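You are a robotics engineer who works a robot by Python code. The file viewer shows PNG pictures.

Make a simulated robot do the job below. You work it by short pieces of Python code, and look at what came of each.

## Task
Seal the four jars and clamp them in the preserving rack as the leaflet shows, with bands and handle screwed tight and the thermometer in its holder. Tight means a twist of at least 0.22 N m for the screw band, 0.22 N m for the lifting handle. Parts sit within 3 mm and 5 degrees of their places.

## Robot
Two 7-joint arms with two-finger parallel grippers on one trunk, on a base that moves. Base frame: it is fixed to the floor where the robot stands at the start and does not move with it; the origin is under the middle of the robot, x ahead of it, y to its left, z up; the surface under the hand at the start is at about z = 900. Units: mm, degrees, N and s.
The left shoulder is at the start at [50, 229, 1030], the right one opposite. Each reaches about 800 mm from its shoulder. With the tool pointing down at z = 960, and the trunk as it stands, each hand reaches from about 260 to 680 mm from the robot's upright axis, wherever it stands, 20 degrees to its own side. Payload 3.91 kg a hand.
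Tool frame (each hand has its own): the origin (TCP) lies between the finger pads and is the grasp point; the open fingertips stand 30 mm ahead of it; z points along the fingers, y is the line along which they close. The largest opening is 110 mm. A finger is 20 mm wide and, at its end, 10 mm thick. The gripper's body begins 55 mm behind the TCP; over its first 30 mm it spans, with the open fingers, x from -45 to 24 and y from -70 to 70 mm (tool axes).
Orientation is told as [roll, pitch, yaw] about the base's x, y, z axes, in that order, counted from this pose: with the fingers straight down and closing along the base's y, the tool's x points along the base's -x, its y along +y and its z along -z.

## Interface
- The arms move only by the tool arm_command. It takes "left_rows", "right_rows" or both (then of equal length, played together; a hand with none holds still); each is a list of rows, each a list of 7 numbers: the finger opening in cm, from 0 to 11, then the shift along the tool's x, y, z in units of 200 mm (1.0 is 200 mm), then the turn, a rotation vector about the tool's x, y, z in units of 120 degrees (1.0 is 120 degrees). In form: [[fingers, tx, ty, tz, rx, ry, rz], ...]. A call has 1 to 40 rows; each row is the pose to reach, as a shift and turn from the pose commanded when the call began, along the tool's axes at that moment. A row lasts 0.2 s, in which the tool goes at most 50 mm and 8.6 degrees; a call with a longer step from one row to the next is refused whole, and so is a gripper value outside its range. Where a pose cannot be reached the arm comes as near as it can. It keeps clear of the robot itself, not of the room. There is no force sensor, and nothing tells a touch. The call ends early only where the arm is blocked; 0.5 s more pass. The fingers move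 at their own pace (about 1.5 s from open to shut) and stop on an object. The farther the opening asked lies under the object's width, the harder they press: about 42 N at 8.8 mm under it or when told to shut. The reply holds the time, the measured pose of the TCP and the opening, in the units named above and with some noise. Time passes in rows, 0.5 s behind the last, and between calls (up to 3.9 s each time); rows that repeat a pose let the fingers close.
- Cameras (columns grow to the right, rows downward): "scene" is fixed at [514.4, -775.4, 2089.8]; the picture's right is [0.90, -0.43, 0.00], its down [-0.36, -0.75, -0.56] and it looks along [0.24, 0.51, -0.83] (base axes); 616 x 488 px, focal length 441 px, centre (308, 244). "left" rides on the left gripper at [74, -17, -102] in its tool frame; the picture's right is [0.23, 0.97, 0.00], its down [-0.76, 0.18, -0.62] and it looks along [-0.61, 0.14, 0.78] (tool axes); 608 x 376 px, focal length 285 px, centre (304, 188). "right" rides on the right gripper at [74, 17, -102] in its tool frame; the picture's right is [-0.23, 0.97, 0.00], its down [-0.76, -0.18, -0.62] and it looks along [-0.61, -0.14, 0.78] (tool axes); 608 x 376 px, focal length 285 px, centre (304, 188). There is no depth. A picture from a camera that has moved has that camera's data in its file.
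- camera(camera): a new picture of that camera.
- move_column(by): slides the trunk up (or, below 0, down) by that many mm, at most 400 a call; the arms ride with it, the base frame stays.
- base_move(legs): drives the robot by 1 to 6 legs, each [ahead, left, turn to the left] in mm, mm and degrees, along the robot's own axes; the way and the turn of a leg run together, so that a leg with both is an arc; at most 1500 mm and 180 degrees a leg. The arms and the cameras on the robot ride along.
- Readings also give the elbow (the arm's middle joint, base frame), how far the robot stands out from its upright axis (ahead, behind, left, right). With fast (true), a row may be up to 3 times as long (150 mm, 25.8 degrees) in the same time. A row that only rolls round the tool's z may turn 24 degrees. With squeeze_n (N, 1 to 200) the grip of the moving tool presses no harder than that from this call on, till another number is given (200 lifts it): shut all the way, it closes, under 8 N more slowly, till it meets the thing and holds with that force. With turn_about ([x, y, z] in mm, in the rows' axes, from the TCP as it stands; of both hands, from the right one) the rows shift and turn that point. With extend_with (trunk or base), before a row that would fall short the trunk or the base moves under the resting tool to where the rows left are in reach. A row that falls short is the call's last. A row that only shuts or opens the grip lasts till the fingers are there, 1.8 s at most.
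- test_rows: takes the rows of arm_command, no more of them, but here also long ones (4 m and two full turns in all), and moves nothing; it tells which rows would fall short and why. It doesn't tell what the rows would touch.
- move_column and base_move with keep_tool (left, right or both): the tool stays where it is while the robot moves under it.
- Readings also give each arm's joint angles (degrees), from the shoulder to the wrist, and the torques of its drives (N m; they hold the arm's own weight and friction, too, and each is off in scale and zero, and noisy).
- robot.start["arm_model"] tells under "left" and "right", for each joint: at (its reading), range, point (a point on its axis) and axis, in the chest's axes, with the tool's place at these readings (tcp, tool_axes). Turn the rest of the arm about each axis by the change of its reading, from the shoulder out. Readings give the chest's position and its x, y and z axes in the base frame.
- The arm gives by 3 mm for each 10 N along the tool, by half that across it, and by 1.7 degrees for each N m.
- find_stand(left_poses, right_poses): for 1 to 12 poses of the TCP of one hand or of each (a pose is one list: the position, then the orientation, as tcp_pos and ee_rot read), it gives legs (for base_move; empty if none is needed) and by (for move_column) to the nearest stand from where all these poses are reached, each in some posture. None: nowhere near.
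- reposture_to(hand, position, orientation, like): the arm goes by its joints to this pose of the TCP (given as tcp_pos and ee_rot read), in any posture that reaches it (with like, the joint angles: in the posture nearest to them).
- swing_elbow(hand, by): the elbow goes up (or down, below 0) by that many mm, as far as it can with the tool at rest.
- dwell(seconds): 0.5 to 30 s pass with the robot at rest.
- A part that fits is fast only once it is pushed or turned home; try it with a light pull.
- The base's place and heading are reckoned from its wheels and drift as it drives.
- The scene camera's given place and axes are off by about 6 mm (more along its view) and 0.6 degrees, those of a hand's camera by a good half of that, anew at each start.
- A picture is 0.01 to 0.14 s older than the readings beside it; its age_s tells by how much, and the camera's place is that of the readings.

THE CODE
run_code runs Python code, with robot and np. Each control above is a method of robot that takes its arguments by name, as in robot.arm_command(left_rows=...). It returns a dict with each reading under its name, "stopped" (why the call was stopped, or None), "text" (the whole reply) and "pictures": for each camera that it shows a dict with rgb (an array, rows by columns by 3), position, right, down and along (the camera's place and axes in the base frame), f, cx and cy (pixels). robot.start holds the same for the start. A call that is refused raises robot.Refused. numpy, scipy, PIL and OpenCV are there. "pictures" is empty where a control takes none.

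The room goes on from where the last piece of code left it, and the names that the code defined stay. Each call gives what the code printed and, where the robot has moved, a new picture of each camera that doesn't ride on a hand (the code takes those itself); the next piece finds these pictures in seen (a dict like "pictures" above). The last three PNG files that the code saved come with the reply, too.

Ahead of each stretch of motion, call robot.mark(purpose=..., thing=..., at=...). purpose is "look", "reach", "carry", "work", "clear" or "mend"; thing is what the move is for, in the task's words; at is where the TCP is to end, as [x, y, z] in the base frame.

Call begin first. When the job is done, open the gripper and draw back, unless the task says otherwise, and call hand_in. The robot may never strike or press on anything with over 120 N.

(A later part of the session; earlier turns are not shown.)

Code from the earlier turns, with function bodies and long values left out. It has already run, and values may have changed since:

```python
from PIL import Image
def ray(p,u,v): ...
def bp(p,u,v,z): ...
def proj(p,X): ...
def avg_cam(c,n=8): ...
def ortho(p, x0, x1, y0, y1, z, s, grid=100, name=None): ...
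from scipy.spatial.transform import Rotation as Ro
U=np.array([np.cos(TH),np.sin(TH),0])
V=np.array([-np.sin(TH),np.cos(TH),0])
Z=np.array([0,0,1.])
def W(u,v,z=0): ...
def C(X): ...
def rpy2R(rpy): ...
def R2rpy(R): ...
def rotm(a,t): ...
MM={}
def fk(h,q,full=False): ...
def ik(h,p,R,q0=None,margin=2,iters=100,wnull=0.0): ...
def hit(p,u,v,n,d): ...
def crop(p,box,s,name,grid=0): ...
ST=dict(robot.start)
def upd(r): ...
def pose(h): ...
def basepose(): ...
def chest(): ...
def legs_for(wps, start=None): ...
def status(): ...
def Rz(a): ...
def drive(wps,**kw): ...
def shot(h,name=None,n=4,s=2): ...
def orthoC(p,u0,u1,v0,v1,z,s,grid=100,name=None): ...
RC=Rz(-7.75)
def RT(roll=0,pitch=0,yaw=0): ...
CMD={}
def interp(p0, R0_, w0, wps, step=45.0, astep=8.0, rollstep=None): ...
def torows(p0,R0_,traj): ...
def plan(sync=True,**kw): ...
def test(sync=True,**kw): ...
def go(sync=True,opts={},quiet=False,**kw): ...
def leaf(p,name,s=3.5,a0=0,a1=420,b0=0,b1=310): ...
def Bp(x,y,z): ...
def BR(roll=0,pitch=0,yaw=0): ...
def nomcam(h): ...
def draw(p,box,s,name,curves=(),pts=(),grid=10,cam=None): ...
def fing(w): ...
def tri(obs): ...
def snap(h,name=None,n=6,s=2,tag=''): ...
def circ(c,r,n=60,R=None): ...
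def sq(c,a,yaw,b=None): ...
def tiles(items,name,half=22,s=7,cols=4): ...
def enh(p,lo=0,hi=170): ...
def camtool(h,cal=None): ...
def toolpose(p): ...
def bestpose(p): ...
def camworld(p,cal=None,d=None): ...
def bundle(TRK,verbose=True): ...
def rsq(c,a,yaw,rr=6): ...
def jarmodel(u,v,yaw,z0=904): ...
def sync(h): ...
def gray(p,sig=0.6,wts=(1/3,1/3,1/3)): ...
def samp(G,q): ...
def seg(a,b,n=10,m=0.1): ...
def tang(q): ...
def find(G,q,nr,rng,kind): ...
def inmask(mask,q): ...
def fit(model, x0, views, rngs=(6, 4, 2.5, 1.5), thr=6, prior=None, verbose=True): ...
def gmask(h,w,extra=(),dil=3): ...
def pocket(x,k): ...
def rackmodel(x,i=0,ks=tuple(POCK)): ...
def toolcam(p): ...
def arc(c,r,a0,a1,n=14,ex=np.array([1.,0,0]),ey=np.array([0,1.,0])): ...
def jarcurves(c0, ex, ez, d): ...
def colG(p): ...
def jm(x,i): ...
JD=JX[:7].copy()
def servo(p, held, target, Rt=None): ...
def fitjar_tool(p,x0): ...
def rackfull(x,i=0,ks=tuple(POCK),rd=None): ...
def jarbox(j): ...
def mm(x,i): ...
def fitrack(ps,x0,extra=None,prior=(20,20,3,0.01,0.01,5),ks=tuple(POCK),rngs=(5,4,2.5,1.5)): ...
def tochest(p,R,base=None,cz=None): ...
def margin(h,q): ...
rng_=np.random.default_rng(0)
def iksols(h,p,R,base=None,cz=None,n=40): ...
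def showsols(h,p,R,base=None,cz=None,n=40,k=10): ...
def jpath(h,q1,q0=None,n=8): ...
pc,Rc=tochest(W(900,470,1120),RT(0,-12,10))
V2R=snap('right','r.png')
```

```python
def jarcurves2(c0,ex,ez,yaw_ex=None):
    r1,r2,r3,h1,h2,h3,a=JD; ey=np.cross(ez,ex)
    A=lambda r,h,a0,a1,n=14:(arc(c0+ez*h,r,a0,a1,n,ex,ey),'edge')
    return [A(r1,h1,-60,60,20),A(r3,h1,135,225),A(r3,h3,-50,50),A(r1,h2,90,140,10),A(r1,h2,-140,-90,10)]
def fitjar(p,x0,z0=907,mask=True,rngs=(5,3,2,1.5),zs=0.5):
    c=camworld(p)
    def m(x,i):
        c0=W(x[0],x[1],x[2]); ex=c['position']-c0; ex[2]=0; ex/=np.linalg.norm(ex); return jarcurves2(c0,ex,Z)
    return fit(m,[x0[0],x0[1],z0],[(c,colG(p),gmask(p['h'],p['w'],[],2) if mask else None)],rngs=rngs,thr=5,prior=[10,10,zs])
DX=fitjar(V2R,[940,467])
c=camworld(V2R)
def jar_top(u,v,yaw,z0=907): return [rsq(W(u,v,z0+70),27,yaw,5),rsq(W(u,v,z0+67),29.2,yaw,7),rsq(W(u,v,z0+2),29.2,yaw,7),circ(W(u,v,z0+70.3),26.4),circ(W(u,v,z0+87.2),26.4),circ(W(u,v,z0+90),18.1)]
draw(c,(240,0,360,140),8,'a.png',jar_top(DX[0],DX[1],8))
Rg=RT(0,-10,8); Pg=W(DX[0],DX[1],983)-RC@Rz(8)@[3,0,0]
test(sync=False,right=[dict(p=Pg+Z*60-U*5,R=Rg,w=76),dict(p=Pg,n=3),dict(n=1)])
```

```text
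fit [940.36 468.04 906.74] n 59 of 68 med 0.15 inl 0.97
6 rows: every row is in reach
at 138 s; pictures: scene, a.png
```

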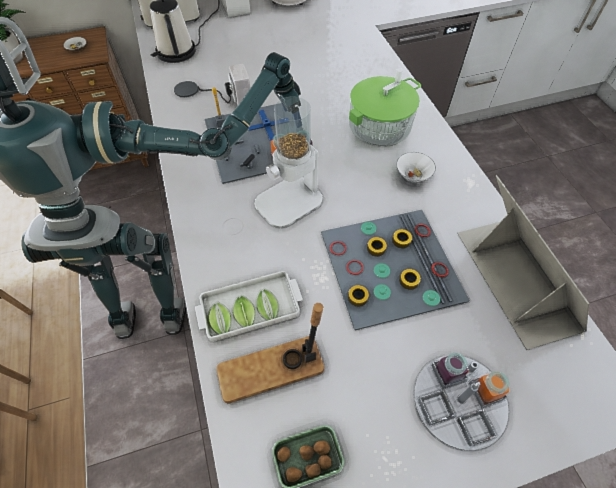

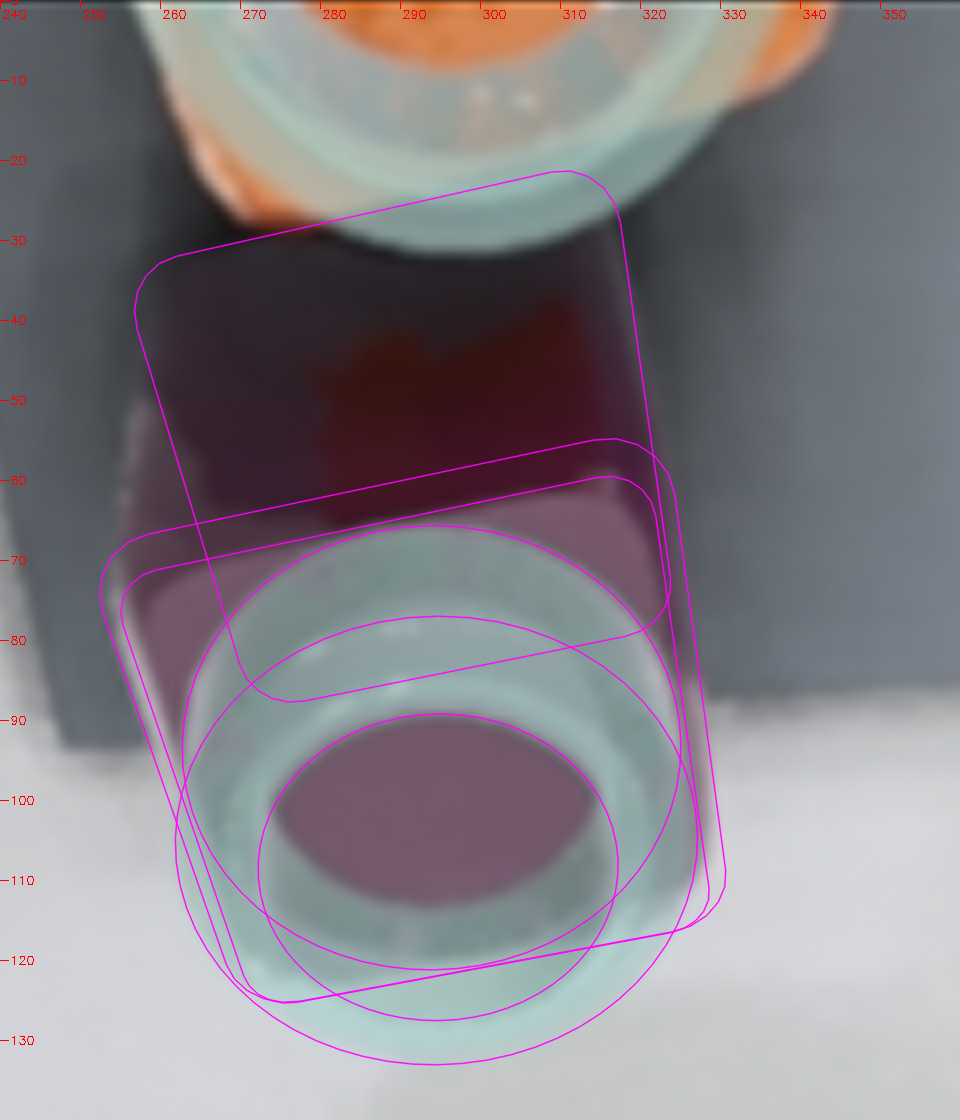

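```python
sync('right')
go(sync=False,right=[dict(p=Pg+Z*60-U*5,R=Rg,w=76),dict(p=Pg,n=3),dict(n=1)])
V3R=snap('right'); DX2=fitjar(V3R,DX); T,R=bestpose(V3R); off=R.T@(W(DX2[0],DX2[1],977)-T); print('in tool',off.round(1))
if abs(off[1])<5:
    go(sync=False,right=[dict(w=44)])
    V4R=snap('right','r.png'); DX3=fitjar(V4R,DX2,mask=False); T,R=bestpose(V4R)
    JRp=R.T@(W(*DX3)-T); JRup=R.T@Z; print(JRp,JRup)
```

```text
right n 6 t 140.4 at [937.1 466.8 982.5] err [-0.3 -0.8 -0.5] [ 0.13 -0.18 -0.03] w 75.4 q [111.8, 103.7, -103.7, 53.3, -101.9, 83.3, -160.1] cz 1181.2
fit [941.06 467.76 907.37] n 52 of 68 med 0.22 inl 0.81
in tool [-3.6  0.3  6.6]
right n 1 t 141.2 at [937.1 466.8 982.4] err [-0.3 -0.8 -0.6] [ 0.13 -0.18 -0.13] w 57.5 q [111.8, 103.6, -103.8, 53.2, -101.9, 83.3, -160.0] cz 1181.2
fit [940.99 467.08 907.45] n 53 of 68 med 0.32 inl 0.83
[ 8.91498668 -0.48683467 74.8563974 ] [-0.1766567   0.00170401 -0.98427105]
at 141 s; pictures: scene, r.png
```

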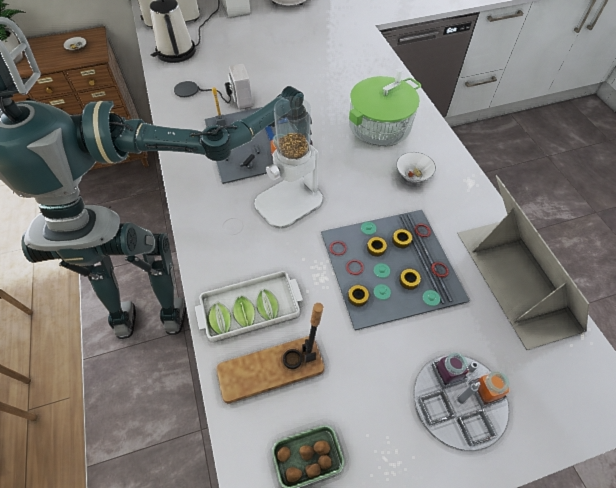

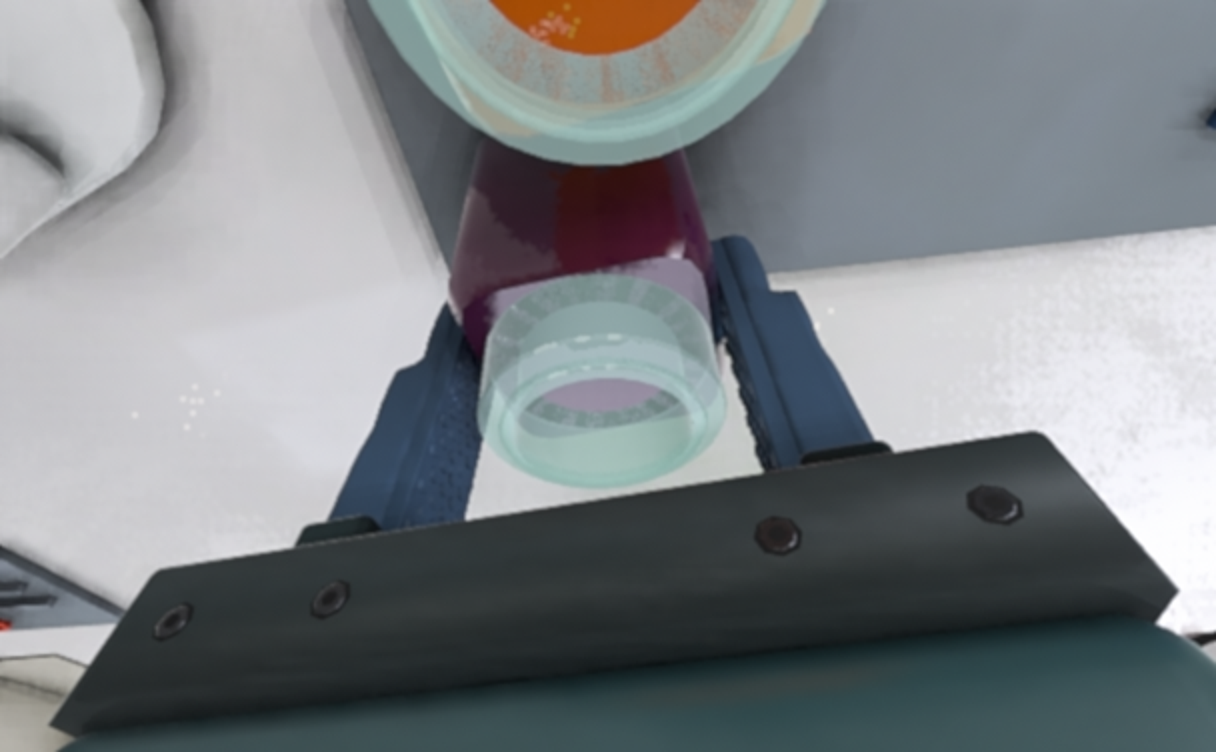

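```python
p0,R0c=CMD['right']
wps=[dict(p=p0+Z*15,n=1),dict(p=p0+Z*115-U*5,n=3),dict(p=W(810,620,1175),R=RT(0,-12,30)),dict(p=W(640,730,1190),R=RT(0,-12,58)),dict(p=Bp(380,-260,1190),R=BR(0,-10,0))]
r=test(sync=False,right=wps)
if 'every row' in r['text']:
    robot.mark(purpose='carry',thing='purple jar',at=Bp(380,-260,1190).tolist())
    go(sync=False,right=wps)
    robot.mark(purpose='reach',thing='orange jar',at=W(856,476,983).tolist())
    drive([(106.5,452,-45)])
    V1L=snap('left','l.png');V5R=snap('right','r.png')
```

```text
19 rows: every row is in reach
right n 19 t 147.4 at [ 442.3  773.1 1187.7] err [ 2.6  3.  -2.3] [-0.12 -0.08 -0.42] w 57.2 q [-13.3, 133.5, 33.7, 115.4, -52.8, 76.6, -137.5] cz 1180.9
legs [[-0.2, -0.1, -123.05]]
t 152.8 base uvh [105.2 457.4] -48.85 chest z 1182.6 out [420.0, 295.0, 518.0, 521.0]
  left [ 490.9  316.3 1191.3] [ -0.1   0.2 -48.5] w 83.7 q [131.0, 50.4, -99.6, 113.5, -57.1, 100.1, -116.0]
  right [ 163.9   -7.7 1188.3] [ -0.1 -10.  -48.8] w 57.2 q [-13.3, 133.5, 33.6, 115.3, -52.8, 76.6, -137.5]
at 153 s; pictures: scene, l.png, r.png
```

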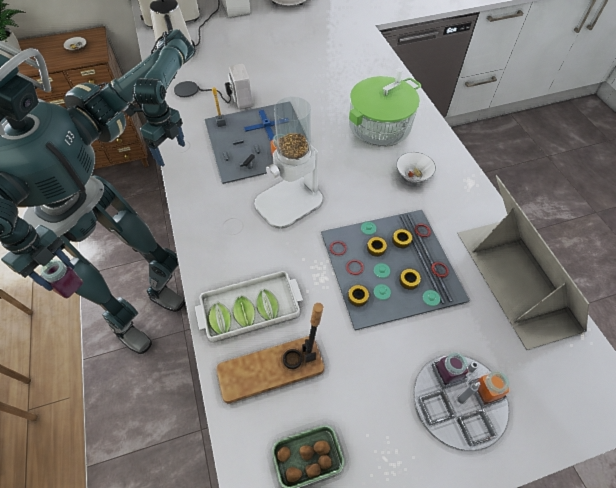

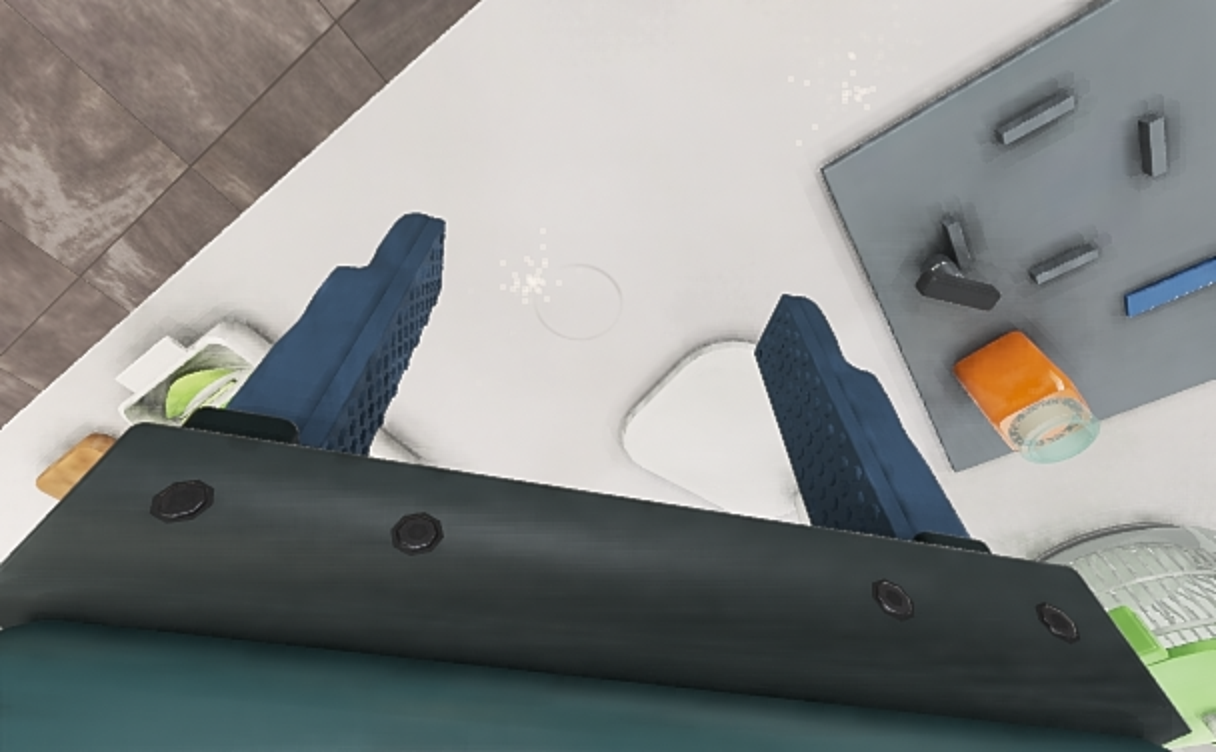

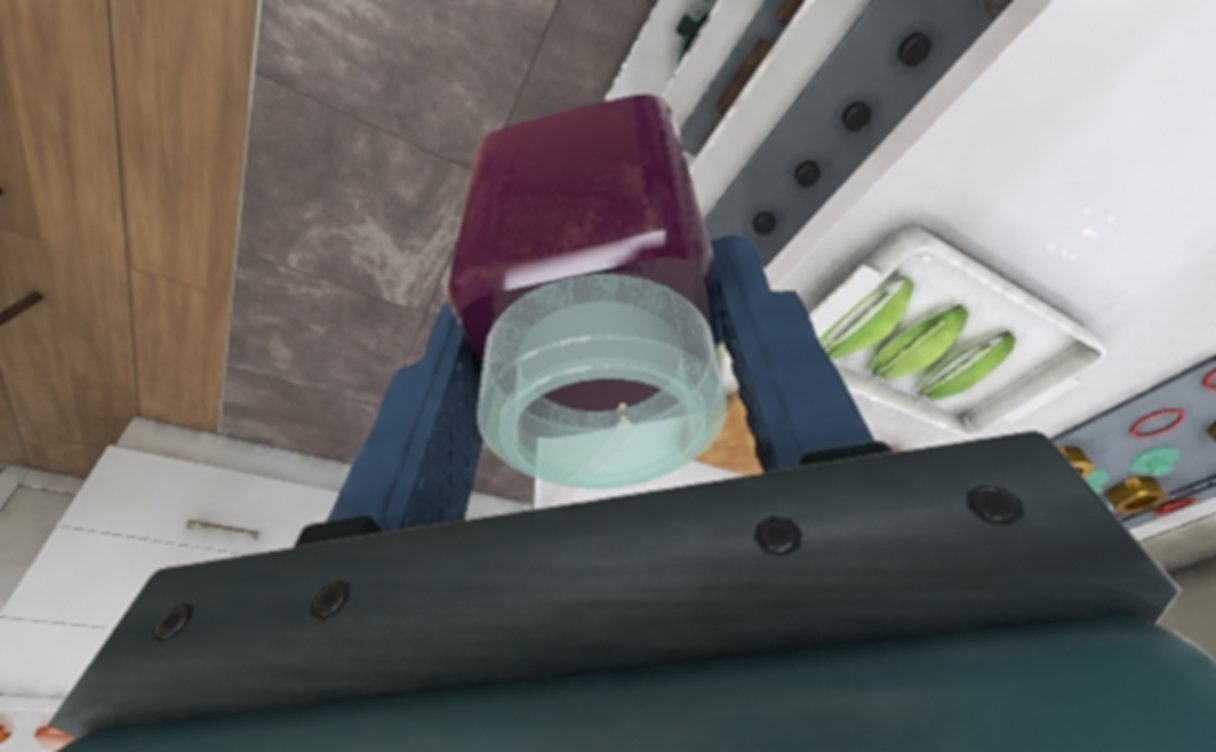

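```python
c=camworld(V1L); print(C(bp(c,528,218,997)),C(bp(c,411,85,907)))
CX=fitjar(V1L,C(bp(c,528,218,997))[:2],rngs=(3,2,1.5))
sync('left')
wps=[dict(p=W(650,470,1160),R=RT(0,0,-15)),dict(p=W(CX[0]-8,CX[1],1085),R=RT(0,0,12))]
r=test(sync=False,left=wps+[dict(p=W(CX[0],CX[1],983))])
if 'every row' in r['text']:
    go(sync=False,left=wps)
    V2L=snap('left','l.png'); CX=fitjar(V2L,CX)
    draw(camworld(V2L),(240,10,380,160),7,'a.png',jar_top(CX[0],CX[1],12))
```

```text
[848.72551635 452.35226661 997.        ] [616.94730603 398.15938508 907.        ]
fit [847.9  451.77 906.93] n 36 of 68 med 0.41 inl 0.67
13 rows: every row is in reach
left n 10 t 155.8 at [ 841.   451.1 1086.1] err [ 1.1 -0.6  1.1] [-0.04  0.2   0.15] w 83.7 q [115.3, 63.4, -112.5, 58.7, -80.6, 96.1, -125.6] cz 1182.4
fit [841.7  450.05 915.08] n 31 of 68 med 0.47 inl 0.71
at 156 s; pictures: scene, l.png, a.png
```

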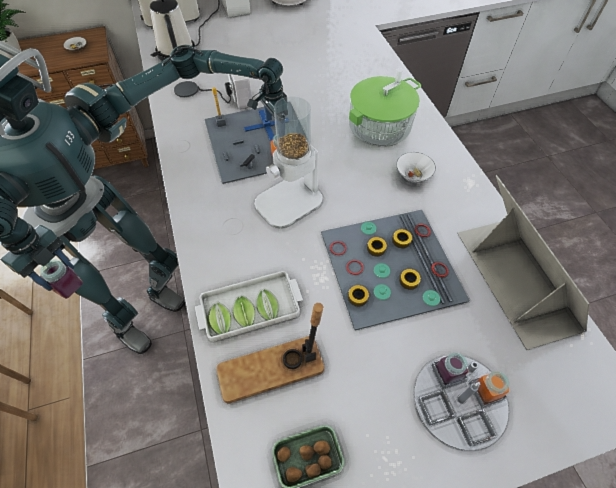

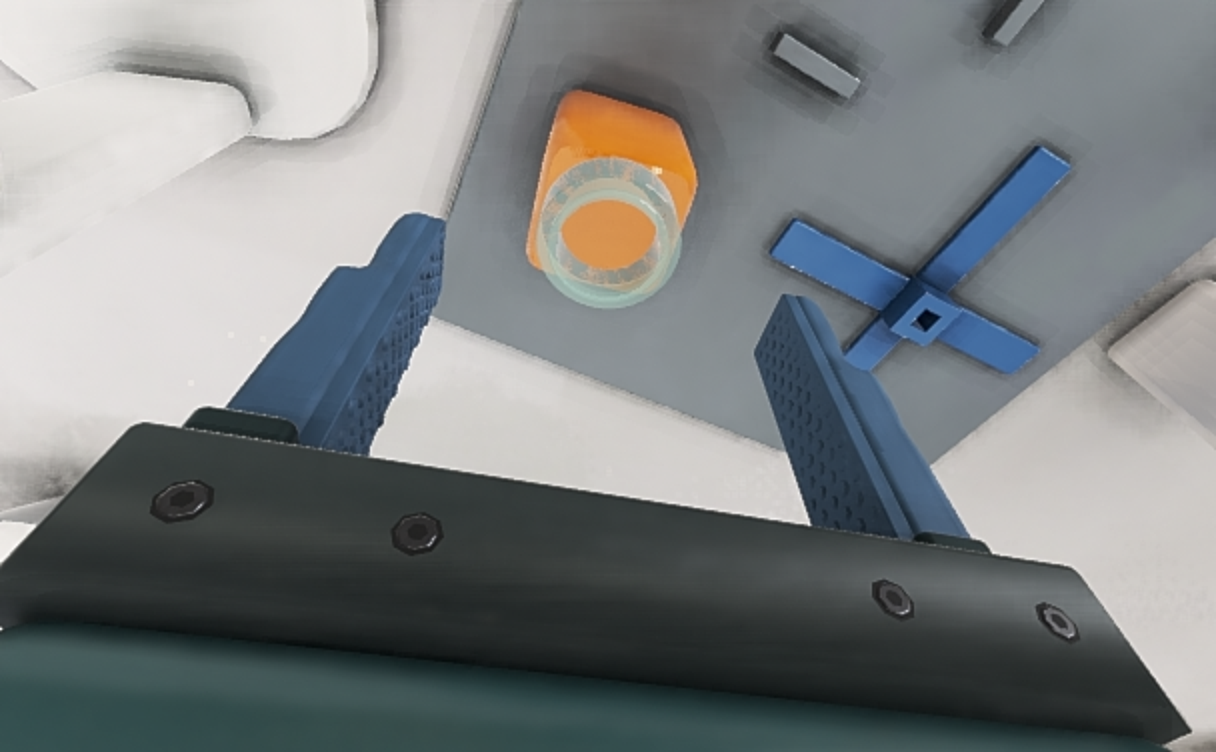

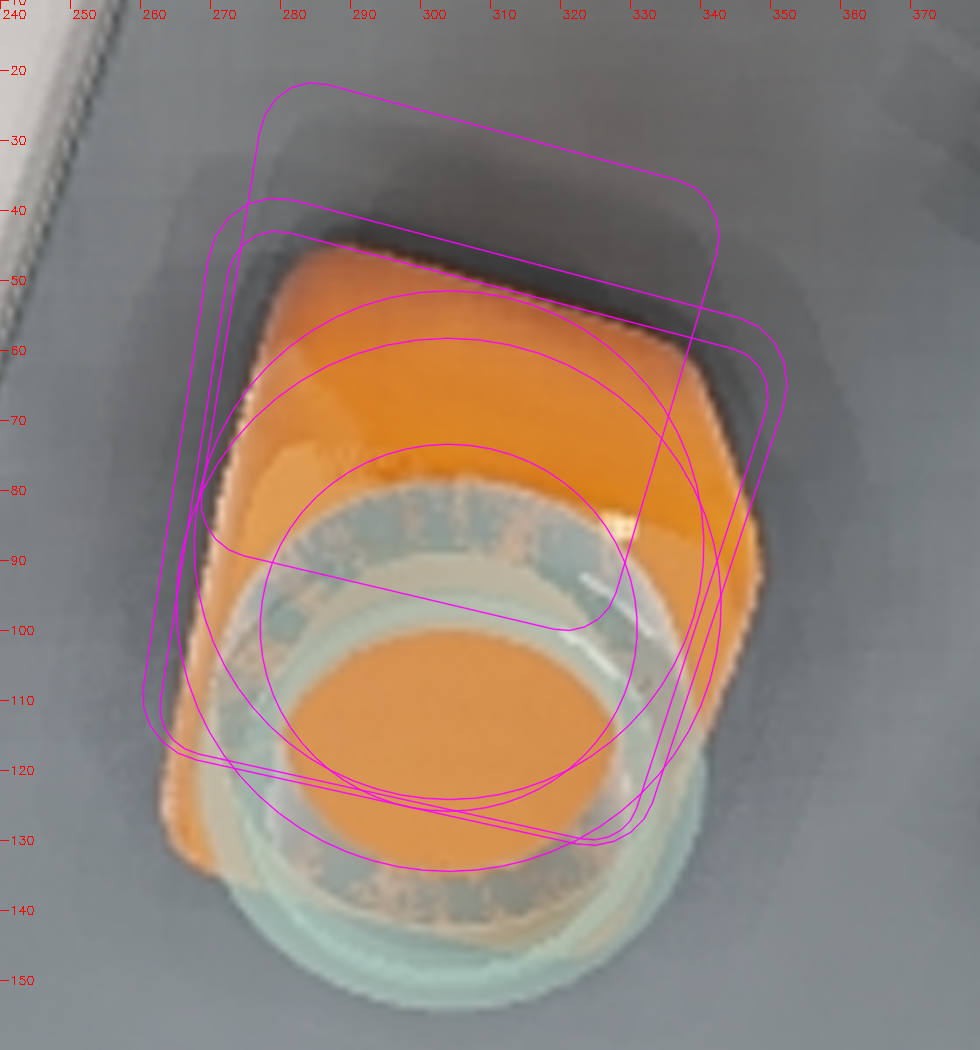

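```python
c=camworld(V2L); g=C(bp(c,303.5,123.5,997)); print(g)
CX=fitjar(V2L,g[:2],rngs=(3,2,1.5))
a=draw(c,(240,30,380,160),5,None,jar_top(CX[0],CX[1],12)); b=draw(camworld(V1L),(450,130,590,260),5,None,jar_top(CX[0],CX[1],12))
Image.fromarray(np.hstack([a,b])).save('a.png')
```

```text
[856.54269424 456.67041465 997.        ]
fit [857.81 457.85 905.38] n 64 of 68 med 0.16 inl 0.94
at 156 s; pictures: a.png
```

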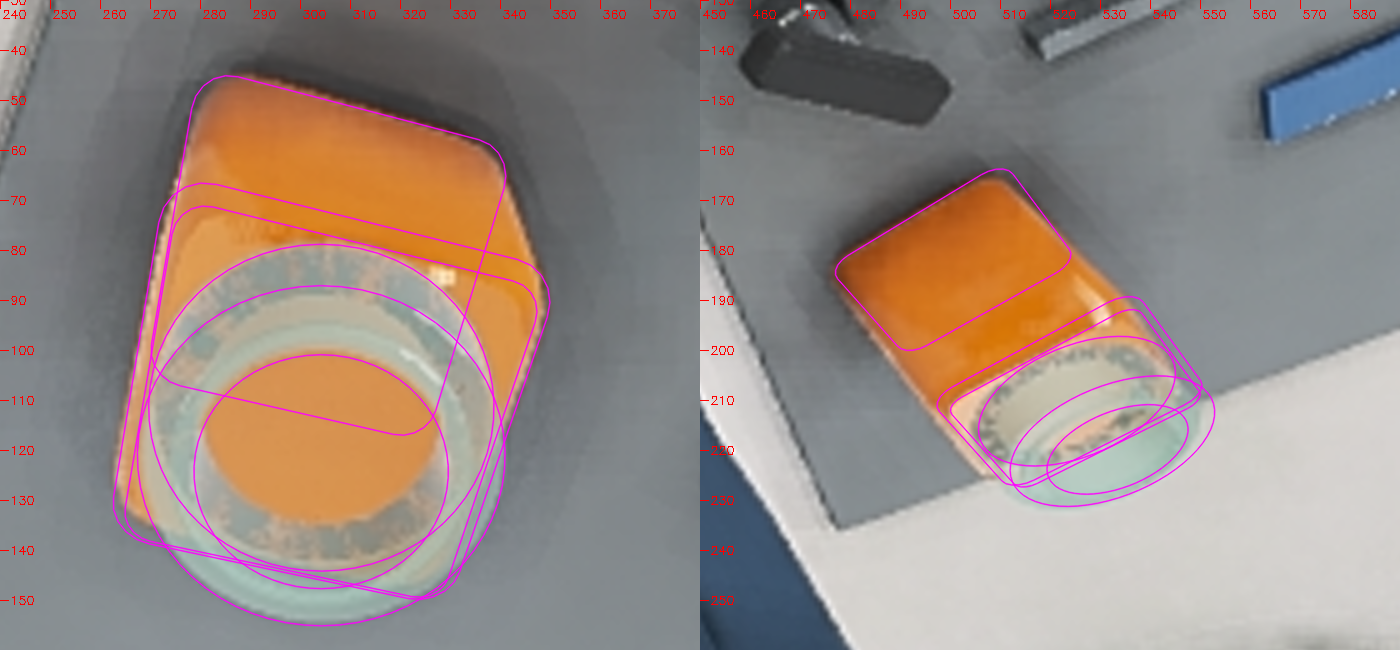

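```python
sync('left')
go(sync=False,left=[dict(p=W(CX[0],CX[1],1035),R=RT(0,0,12.5),w=76,n=2),dict(p=W(CX[0],CX[1],982),n=3),dict(n=1)])
V3L=snap('left'); CX2=fitjar(V3L,CX); T,R=bestpose(V3L); off=R.T@(W(CX2[0],CX2[1],977)-T); print('in tool',off.round(1))
assert abs(off[1])<5
go(sync=False,left=[dict(w=44)])
V4L=snap('left'); JL=fitjar_tool(V4L,[off[0],0,75.5])
assert 55<ST['left_width']<60
p0,R0c=CMD['left']
robot.mark(purpose='carry',thing='orange jar and purple jar',at=W(998,-540,1060).tolist())
go(sync=False,left=[dict(p=p0+Z*15,n=1),dict(p=p0+Z*90-U*15,n=2),dict(p=W(680,450,1170),R=RT(0,0,25)),dict(p=Bp(380,200,1190),R=BR(0,0,90))])
drive([(50,-760,0),(420,-1130,60),(1060,-1075,90)])
K1L=snap('left');K1R=snap('right','r.png')
```

```text
left n 6 t 157.3 at [859.  459.4 981.6] err [ 1.2  1.6 -0.4] [-0.2  -0.04 -0.35] w 75.4 q [103.1, 63.6, -115.2, 56.0, -77.6, 82.0, -128.9] cz 1182.9
fit [857.98 457.99 906.57] n 63 of 68 med 0.17 inl 0.98
in tool [ 0.6 -0.2  5.1]
left n 1 t 158.6 at [858.8 459.5 981.7] err [ 1.   1.7 -0.3] [-0.17 -0.14 -0.45] w 57.9 q [103.2, 63.8, -115.2, 56.3, -77.7, 82.0, -128.8] cz 1182.9
fit [ 0.45  0.51 76.06] n 79 of 82 med 0.24 inl 0.92
left n 14 t 161.8 at [ 503.4  305.5 1187.8] err [-2.7  2.  -2.2] [ 0.4  -0.31 -0.1 ] w 57.9 q [133.1, 48.8, -104.4, 110.8, -57.7, 98.1, -29.7] cz 1181.8
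legs [[466.0, -1166.4, 48.75], [141.8, -529.3, 60.0], [221.3, -610.9, 30.0]]
t 182.5 base uvh [ 1051.1 -1101.1] 90.35 chest z 1180.4 out [430.0, 295.0, 516.0, 520.0]
  left [ 845.6 -727.7 1187.6] [  -0.1   -0.3 -180. ] w 57.9 q [133.0, 48.8, -104.4, 110.8, -57.8, 98.0, -29.8]
  right [1305.3 -711.9 1188.1] [ -0.2 -10.   90.4] w 57.2 q [-13.2, 133.6, 33.7, 115.2, -52.7, 76.7, -137.5]
at 182 s; pictures: scene, r.png
```

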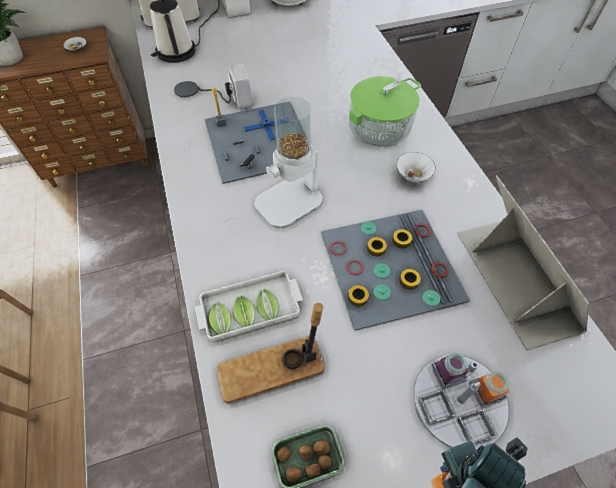

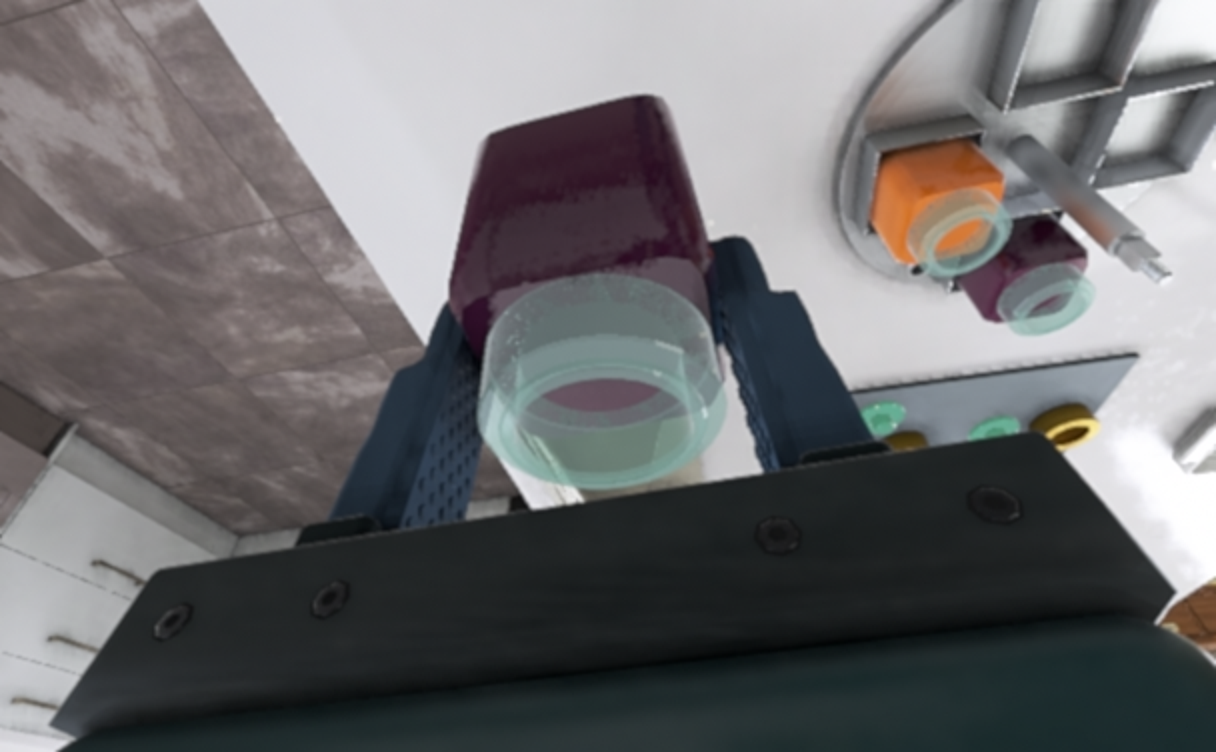

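```python
def jarbox2(pb,up):
    up=np.asarray(up)/np.linalg.norm(up); ey=np.array([0,1.,0]); ex=np.cross(ey,-up)
    return [pb+ex*x+ey*y+up*z for x in(-29,29) for y in(-29,29) for z in(0,70)]+[pb+26.5*(ex*np.cos(t)+ey*np.sin(t))+up*z for t in np.linspace(0,6.28,12) for z in(70,88)]
c=camworld(K1R); g=C(bp(c,511,75,907)); print(g)
RX=fitrack([K1R],[g[0],g[1],0,74.2,32.7,930.5],jarbox2(JRp,JRup),rngs=(7,5,4,2.5,1.5))
draw(c,(400,0,608,180),6,'a.png',[P for P,k in rackfull(RX)]);
showsols('right',pocket(RX,'-v')+Z*1100,RT(0,-10,90),k=12);
sync('right');sync('left')
test(sync=False,right=[dict(p=pocket(RX,'-v')+Z*1150,R=RT(0,-10,90)),dict(p=pocket(RX,'-v')+Z*983)])
test(sync=False,left=[dict(p=pocket(RX,'-u')+Z*1150,R=RT(0,0,180)),dict(p=pocket(RX,'-u')+Z*983)])
```

```text
[1032.95865929 -550.2532449   907.        ]
fit [1035.47 -553.59   -1.03   74.2    32.7   930.46] n 165 of 359 med 0.22 inl 0.9
[107.  12. -93.  87.  97. -89.  76.] m 26.0 elbow [1320. -753. 1271.]
[ 102.   12.  -85.   87.  -89.   95. -104.] m 20.0 elbow [1319. -746. 1245.]
[101.  12. -85.  87.  91. -96.  76.] m 19.0 elbow [1319. -746. 1242.]
[  95.   11.  -77.   87.  -95.  102. -104.] m 13.0 elbow [1314. -741. 1213.]
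[  92.   10.  -73.   87.  -99.  105. -105.] m 10.0 elbow [1310. -739. 1197.]
[  90.    9.  -70.   87.   78. -108.   75.] m 7.0 elbow [1306. -738. 1185.]
[  90.    9.  -70.   87.   78. -108.   75.] m 7.0 elbow [1306. -738. 1185.]
[  89.    9.  -69.   87.   78. -108.   75.] m 7.0 elbow [1306. -738. 1184.]
[  86.    8.  -65.   87.   74. -111.   74.] m 4.0 elbow [1299. -738. 1168.]
[  85.    7.  -64.   87.   73. -112.   74.] m 3.0 elbow [1297. -738. 1164.]
[  85.    7.  -64.   87.   72. -113.   73.] m 2.0 elbow [1296. -738. 1161.]
[  85.    7.  -63.   87.   72. -113.   73.] m 2.0 elbow [1296. -738. 1161.]
11 rows: right hand would fall short: row 5, 6, 7, 8, 9, 10, 11 (row 5: joint 1, 2 at its end (1 is at the shoulder); short by 44.0 mm and 0.0 degrees; another posture of the arm reaches the last pose; with extend_with the robot looks for a place from which the rows are in reach)
9 rows: every row is in reach
at 182 s; pictures: scene, a.png
```

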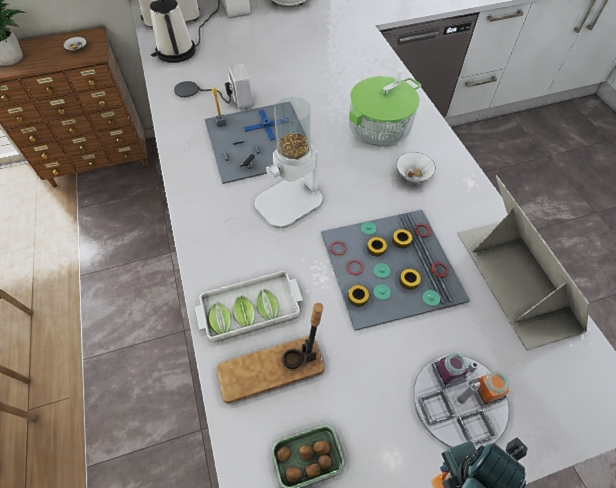

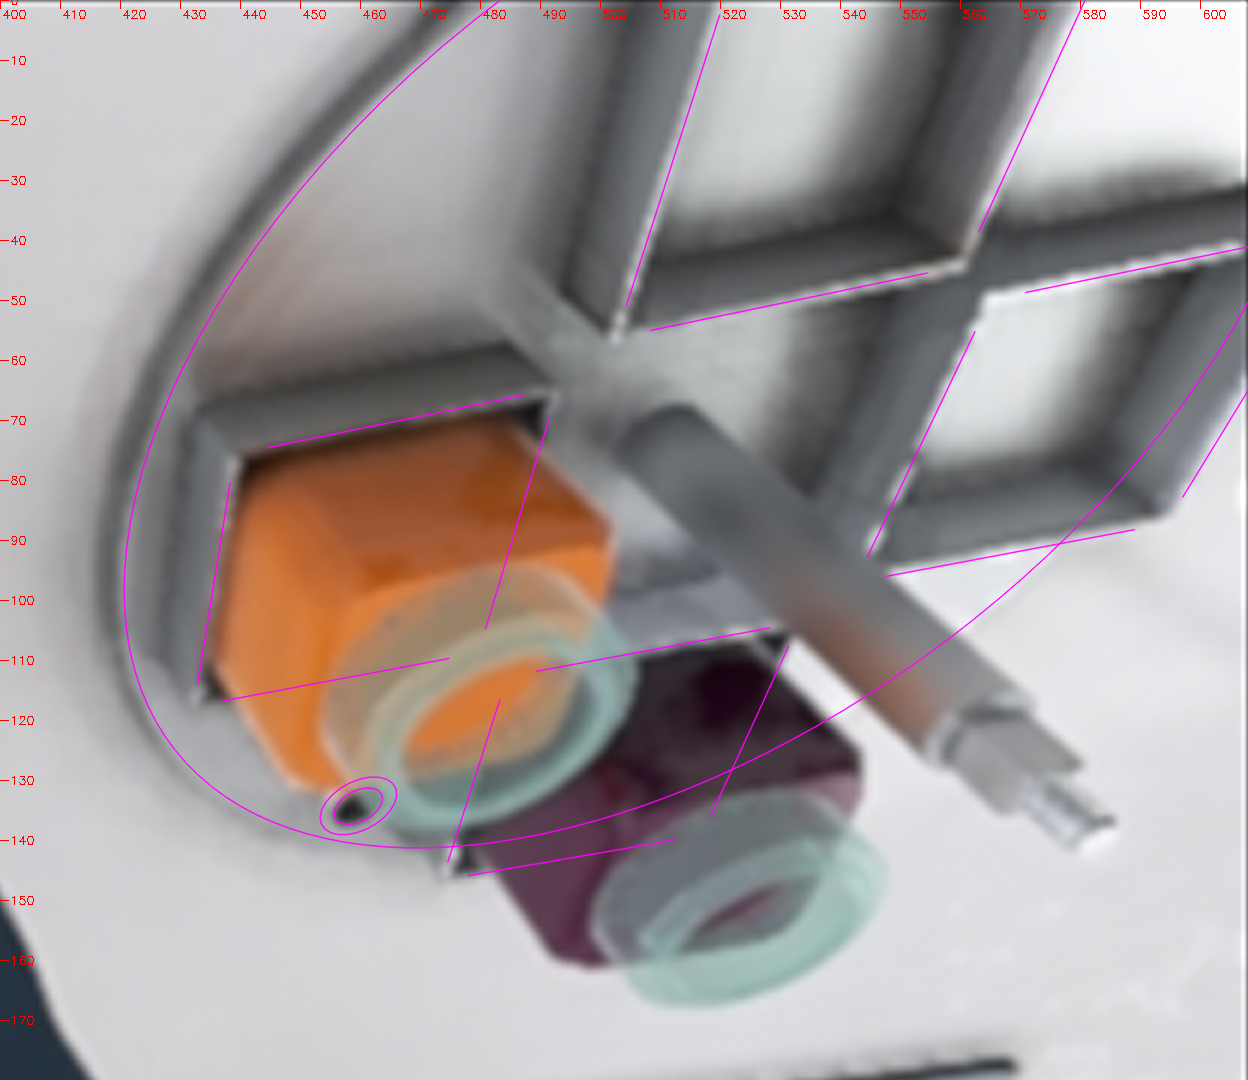

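```python
T=pocket(RX,'-u'); Rg=RT(0,0,180+RX[2])
robot.mark(purpose='carry',thing='orange jar',at=(T+Z*983).tolist())
go(sync=False,left=[dict(p=T+Z*1120-U*10-V*20,R=Rg,n=5),dict(p=T+Z*1022,n=3)])
K2L=snap('left')
RX=fitrack([K2L],RX,jarbox(JL),rngs=(7,5,4,2.5,1.5))
JL=fitjar_tool(K2L,JL)
draw(camworld(K2L),(100,0,550,260),3.3,'a.png',[P for P,k in rackfull(RX)]);
d,dR=servo(K2L,JL,pocket(RX,'-u')+Z*(RX[5]-4),RT(0,0,180+RX[2])); print(C(d),np.degrees(Ro.from_matrix(dR).as_rotvec()))
```

```text
left n 8 t 185.1 at [ 962.8 -553.4 1024.8] err [ 1.5 -1.2  2.8] [-0.1   0.3   0.18] w 57.9 q [105.9, 16.2, -110.5, 70.9, -70.3, 80.9, -41.2] cz 1181.2
fit [1036.44 -554.24   -1.03   74.2    32.7   931.27] n 50 of 359 med 0.15 inl 1.0
fit [ 0.62  0.39 75.72] n 65 of 82 med 0.19 inl 0.95
[ -1.27034208   0.6651541  -21.25318197] [ 0.12238115 -0.38235622 -0.11248035]
at 185 s; pictures: scene, a.png
```

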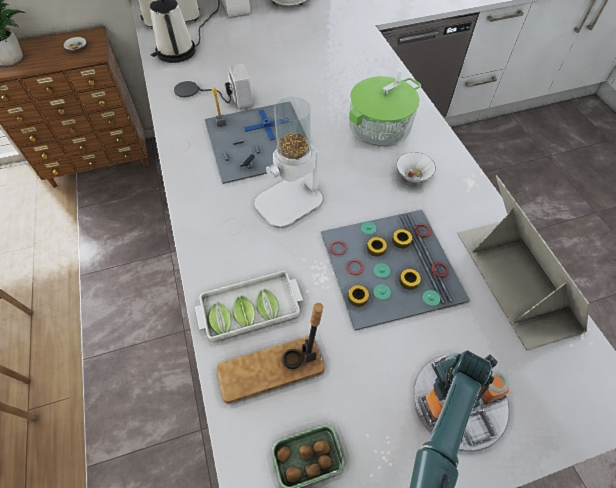

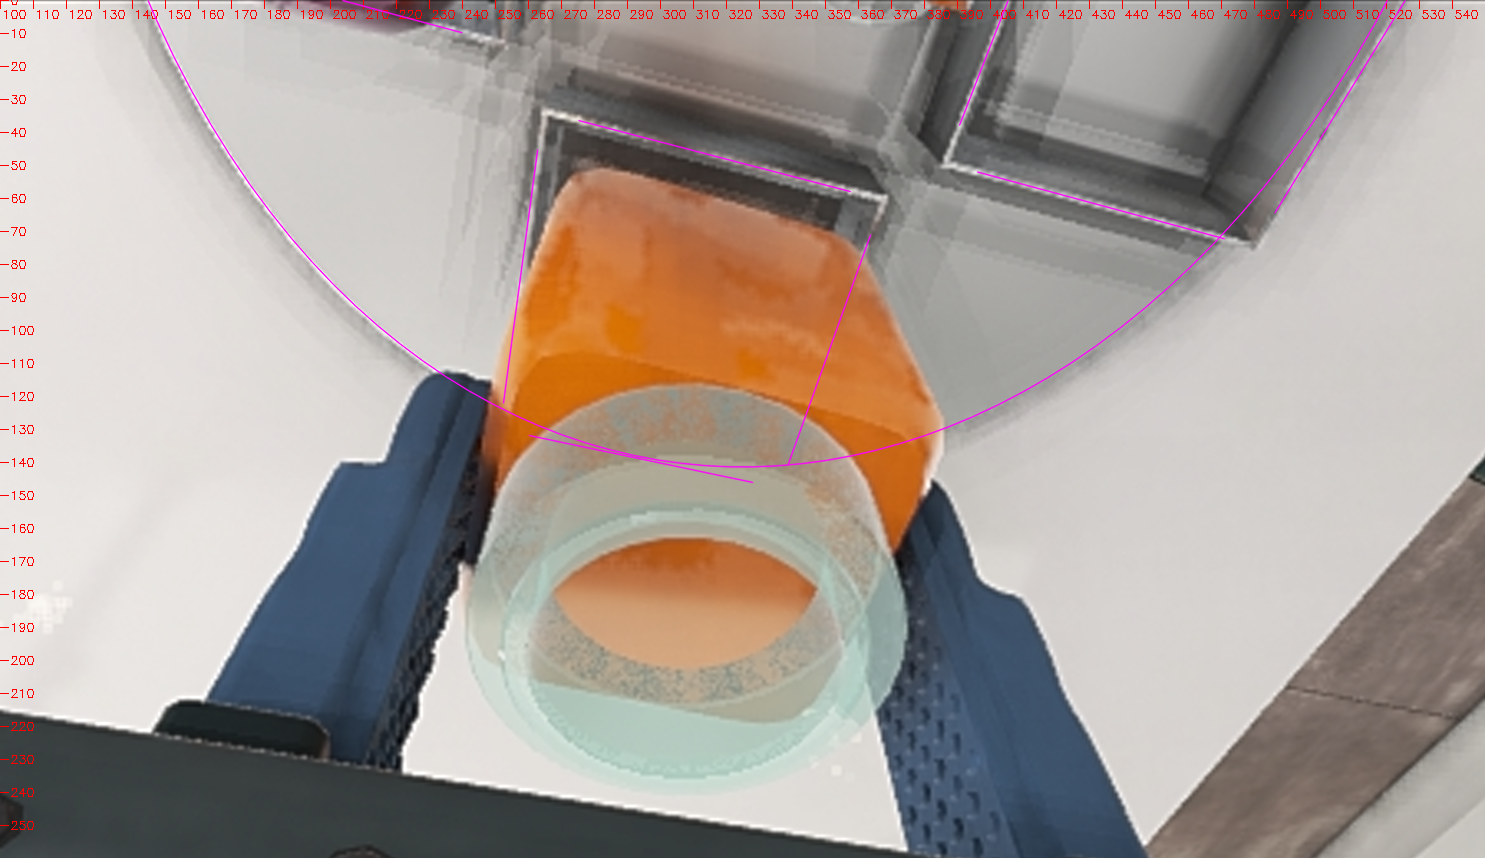

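```python
p0,R0c=CMD['left']
go(sync=False,left=[dict(p=p0+d+Z*11,R=dR@R0c,n=1),dict(p=p0+d,n=2),dict(p=p0+d-Z*21.5,n=3),dict(n=1)])
K3L=snap('left')
RX2=fitrack([K3L],RX,jarbox(JL)); JL2=fitjar_tool(K3L,JL); T,R=bestpose(K3L); dep=RX2[5]-(T+R@JL2)[2]; print('jar',C(T+R@JL2).round(1),'pocket',C(pocket(RX2,'-u')).round(1),'depth',dep)
draw(camworld(K3L),(100,0,550,260),2.5,'a.png',[P for P,k in rackfull(RX2)]);
if dep>22:
    RX=RX2.copy(); p0,R0c=CMD['left']
    robot.mark(purpose='clear',thing='orange jar',at=Bp(340,300,1190).tolist())
    go(sync=False,left=[dict(p=p0+Z*2,w=72,n=2),dict(n=1),dict(p=p0+Z*110,n=3),dict(p=p0+Z*170-U*60-V*50,R=RT(0,0,165),n=2),dict(p=Bp(340,300,1190),R=BR(0,0,20),n=7)])
    Ph=pocket(RX,'-v')+Z*1150
    pc,Rc=tochest(Ph,RT(0,-10,90+RX[2])); q,e=ik('right',pc,Rc,[112,12,-95,85,-75,90,-104]); print(q.round(),e); jpath('right',q,n=10)
```

```text
left n 7 t 186.5 at [ 959.6 -553.3  981.7] err [-0.4 -1.7  2.5] [0.02 0.06 0.4 ] w 57.9 q [102.0, 17.1, -111.9, 72.3, -73.1, 76.1, -40.4] cz 1181.3
fit [1036.45 -554.02   -1.09   74.2    32.7   930.74] n 46 of 359 med 0.22 inl 0.85
fit [ 0.74  0.34 75.79] n 53 of 82 med 0.16 inl 0.96
jar [ 960.9 -553.3  905.8] pocket [ 962.3 -552.6    0. ] depth 24.91763751013127
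left n 16 t 190.6 at [ 751.2 -764.1 1190.8] err [ 2.  -1.1  0.8] [ 0.  0. -0.] w 72.1 q [130.6, 67.4, -96.4, 115.9, -61.5, 110.5, -107.4] cz 1179.5
[ 115.   11.  -94.   83.  -76.   91. -107.] 0.005133497488713288
[1308. -712. 1189.] [ -0. -10.  90.] elbow [1496. -979. 1392.]
[1383. -710. 1203.] [ 11. -13.  73.] elbow [ 1541. -1026.  1346.]
[1432. -710. 1189.] [23. -9. 61.] elbow [ 1572. -1048.  1285.]
[1448. -700. 1158.] [33. -2. 55.] elbow [ 1588. -1042.  1219.]
[1425. -676. 1127.] [40.  5. 56.] elbow [ 1587. -1008.  1163.]
[1370. -646. 1108.] [44. 11. 61.] elbow [1571. -953. 1127.]
[1293. -621. 1106.] [43. 13. 69.] elbow [1539. -889. 1118.]
[1208. -611. 1115.] [39. 12. 77.] elbow [1495. -828. 1138.]
[1131. -614. 1128.] [29.  8. 83.] elbow [1441. -782. 1183.]
[1071. -624. 1138.] [16.  1. 86.] elbow [1379. -761. 1243.]
[1035. -628. 1150.] [ -0. -10.  89.] elbow [1314. -767. 1308.]
at 191 s; pictures: scene, a.png
```

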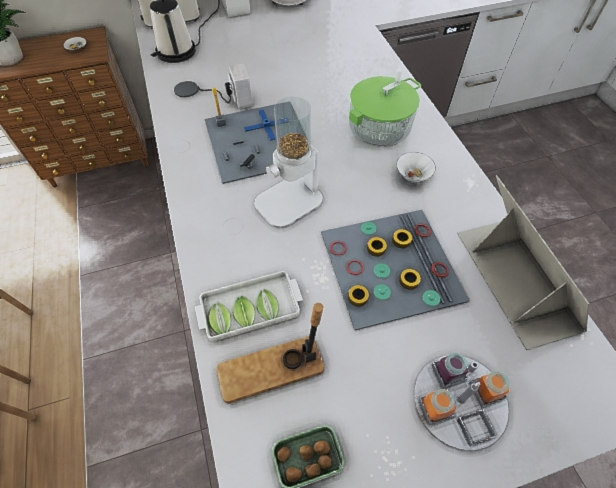

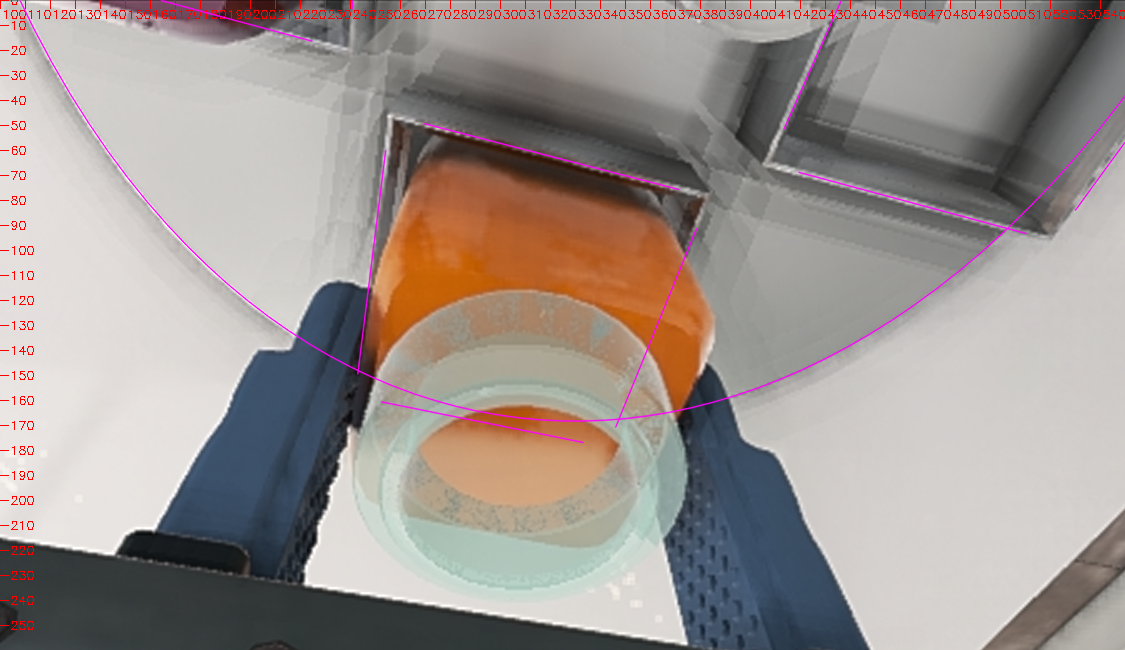

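```python
sync('right')
for sh in(230,280):
    P=pocket(RX,'-v')+U*sh
    test(sync=False,right=[dict(p=P+Z*1130,R=RT(0,-10,89)),dict(p=P+Z*983)])
    showsols('right',P+Z*983,RT(0,-10,89),k=40,n=30) if sh==280 else None
```

```text
7 rows: every row is in reach
7 rows: every row is in reach
[  99.   58. -103.  109.  -95.   77. -127.] m 35.0 elbow [1531. -867. 1204.]
[ 87.  59. -88. 109.  80. -84.  52.] m 31.0 elbow [1533. -868. 1170.]
[  69.   57.  -65.  109. -106.   94. -130.] m 21.0 elbow [1526. -869. 1121.]
[  68.   56.  -64.  109. -107.   94. -131.] m 21.0 elbow [1526. -869. 1118.]
[  54.   50.  -45.  109.   65. -104.   45.] m 11.0 elbow [1507. -868. 1068.]
[  53.   49.  -43.  109. -116.  105. -135.] m 10.0 elbow [1504. -868. 1061.]
[-57. 130.  45. 109.  96. -61.  52.] m 9.0 elbow [1508. -863. 1281.]
[  52.   49.  -42.  109.   63. -106.   44.] m 9.0 elbow [1502. -868. 1058.]
[  51.   48.  -40.  109.   63. -107.   44.] m 8.0 elbow [1500. -868. 1054.]
[  49.   47.  -38.  109. -119.  109. -137.] m 6.0 elbow [1494. -868. 1046.]
[ 128.   47. -141.  109.  100.  -56.   52.] m 6.0 elbow [1497. -862. 1301.]
[-61. 128.  51. 109.  94. -64.  53.] m 5.0 elbow [1514. -864. 1267.]
[ -44.  143.   25.  109.  -70.   45. -132.] m 4.0 elbow [1460. -857. 1346.]
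[ -63.  126.   54.  109.  -87.   66. -127.] m 3.0 elbow [1518. -865. 1258.]
[ -43.  145.   22.  109.  -67.   43. -134.] m 2.0 elbow [1450. -856. 1355.]
[ -43.  145.   22.  109.  -67.   43. -134.] m 2.0 elbow [1449. -856. 1355.]
at 191 s; pictures: scene
```

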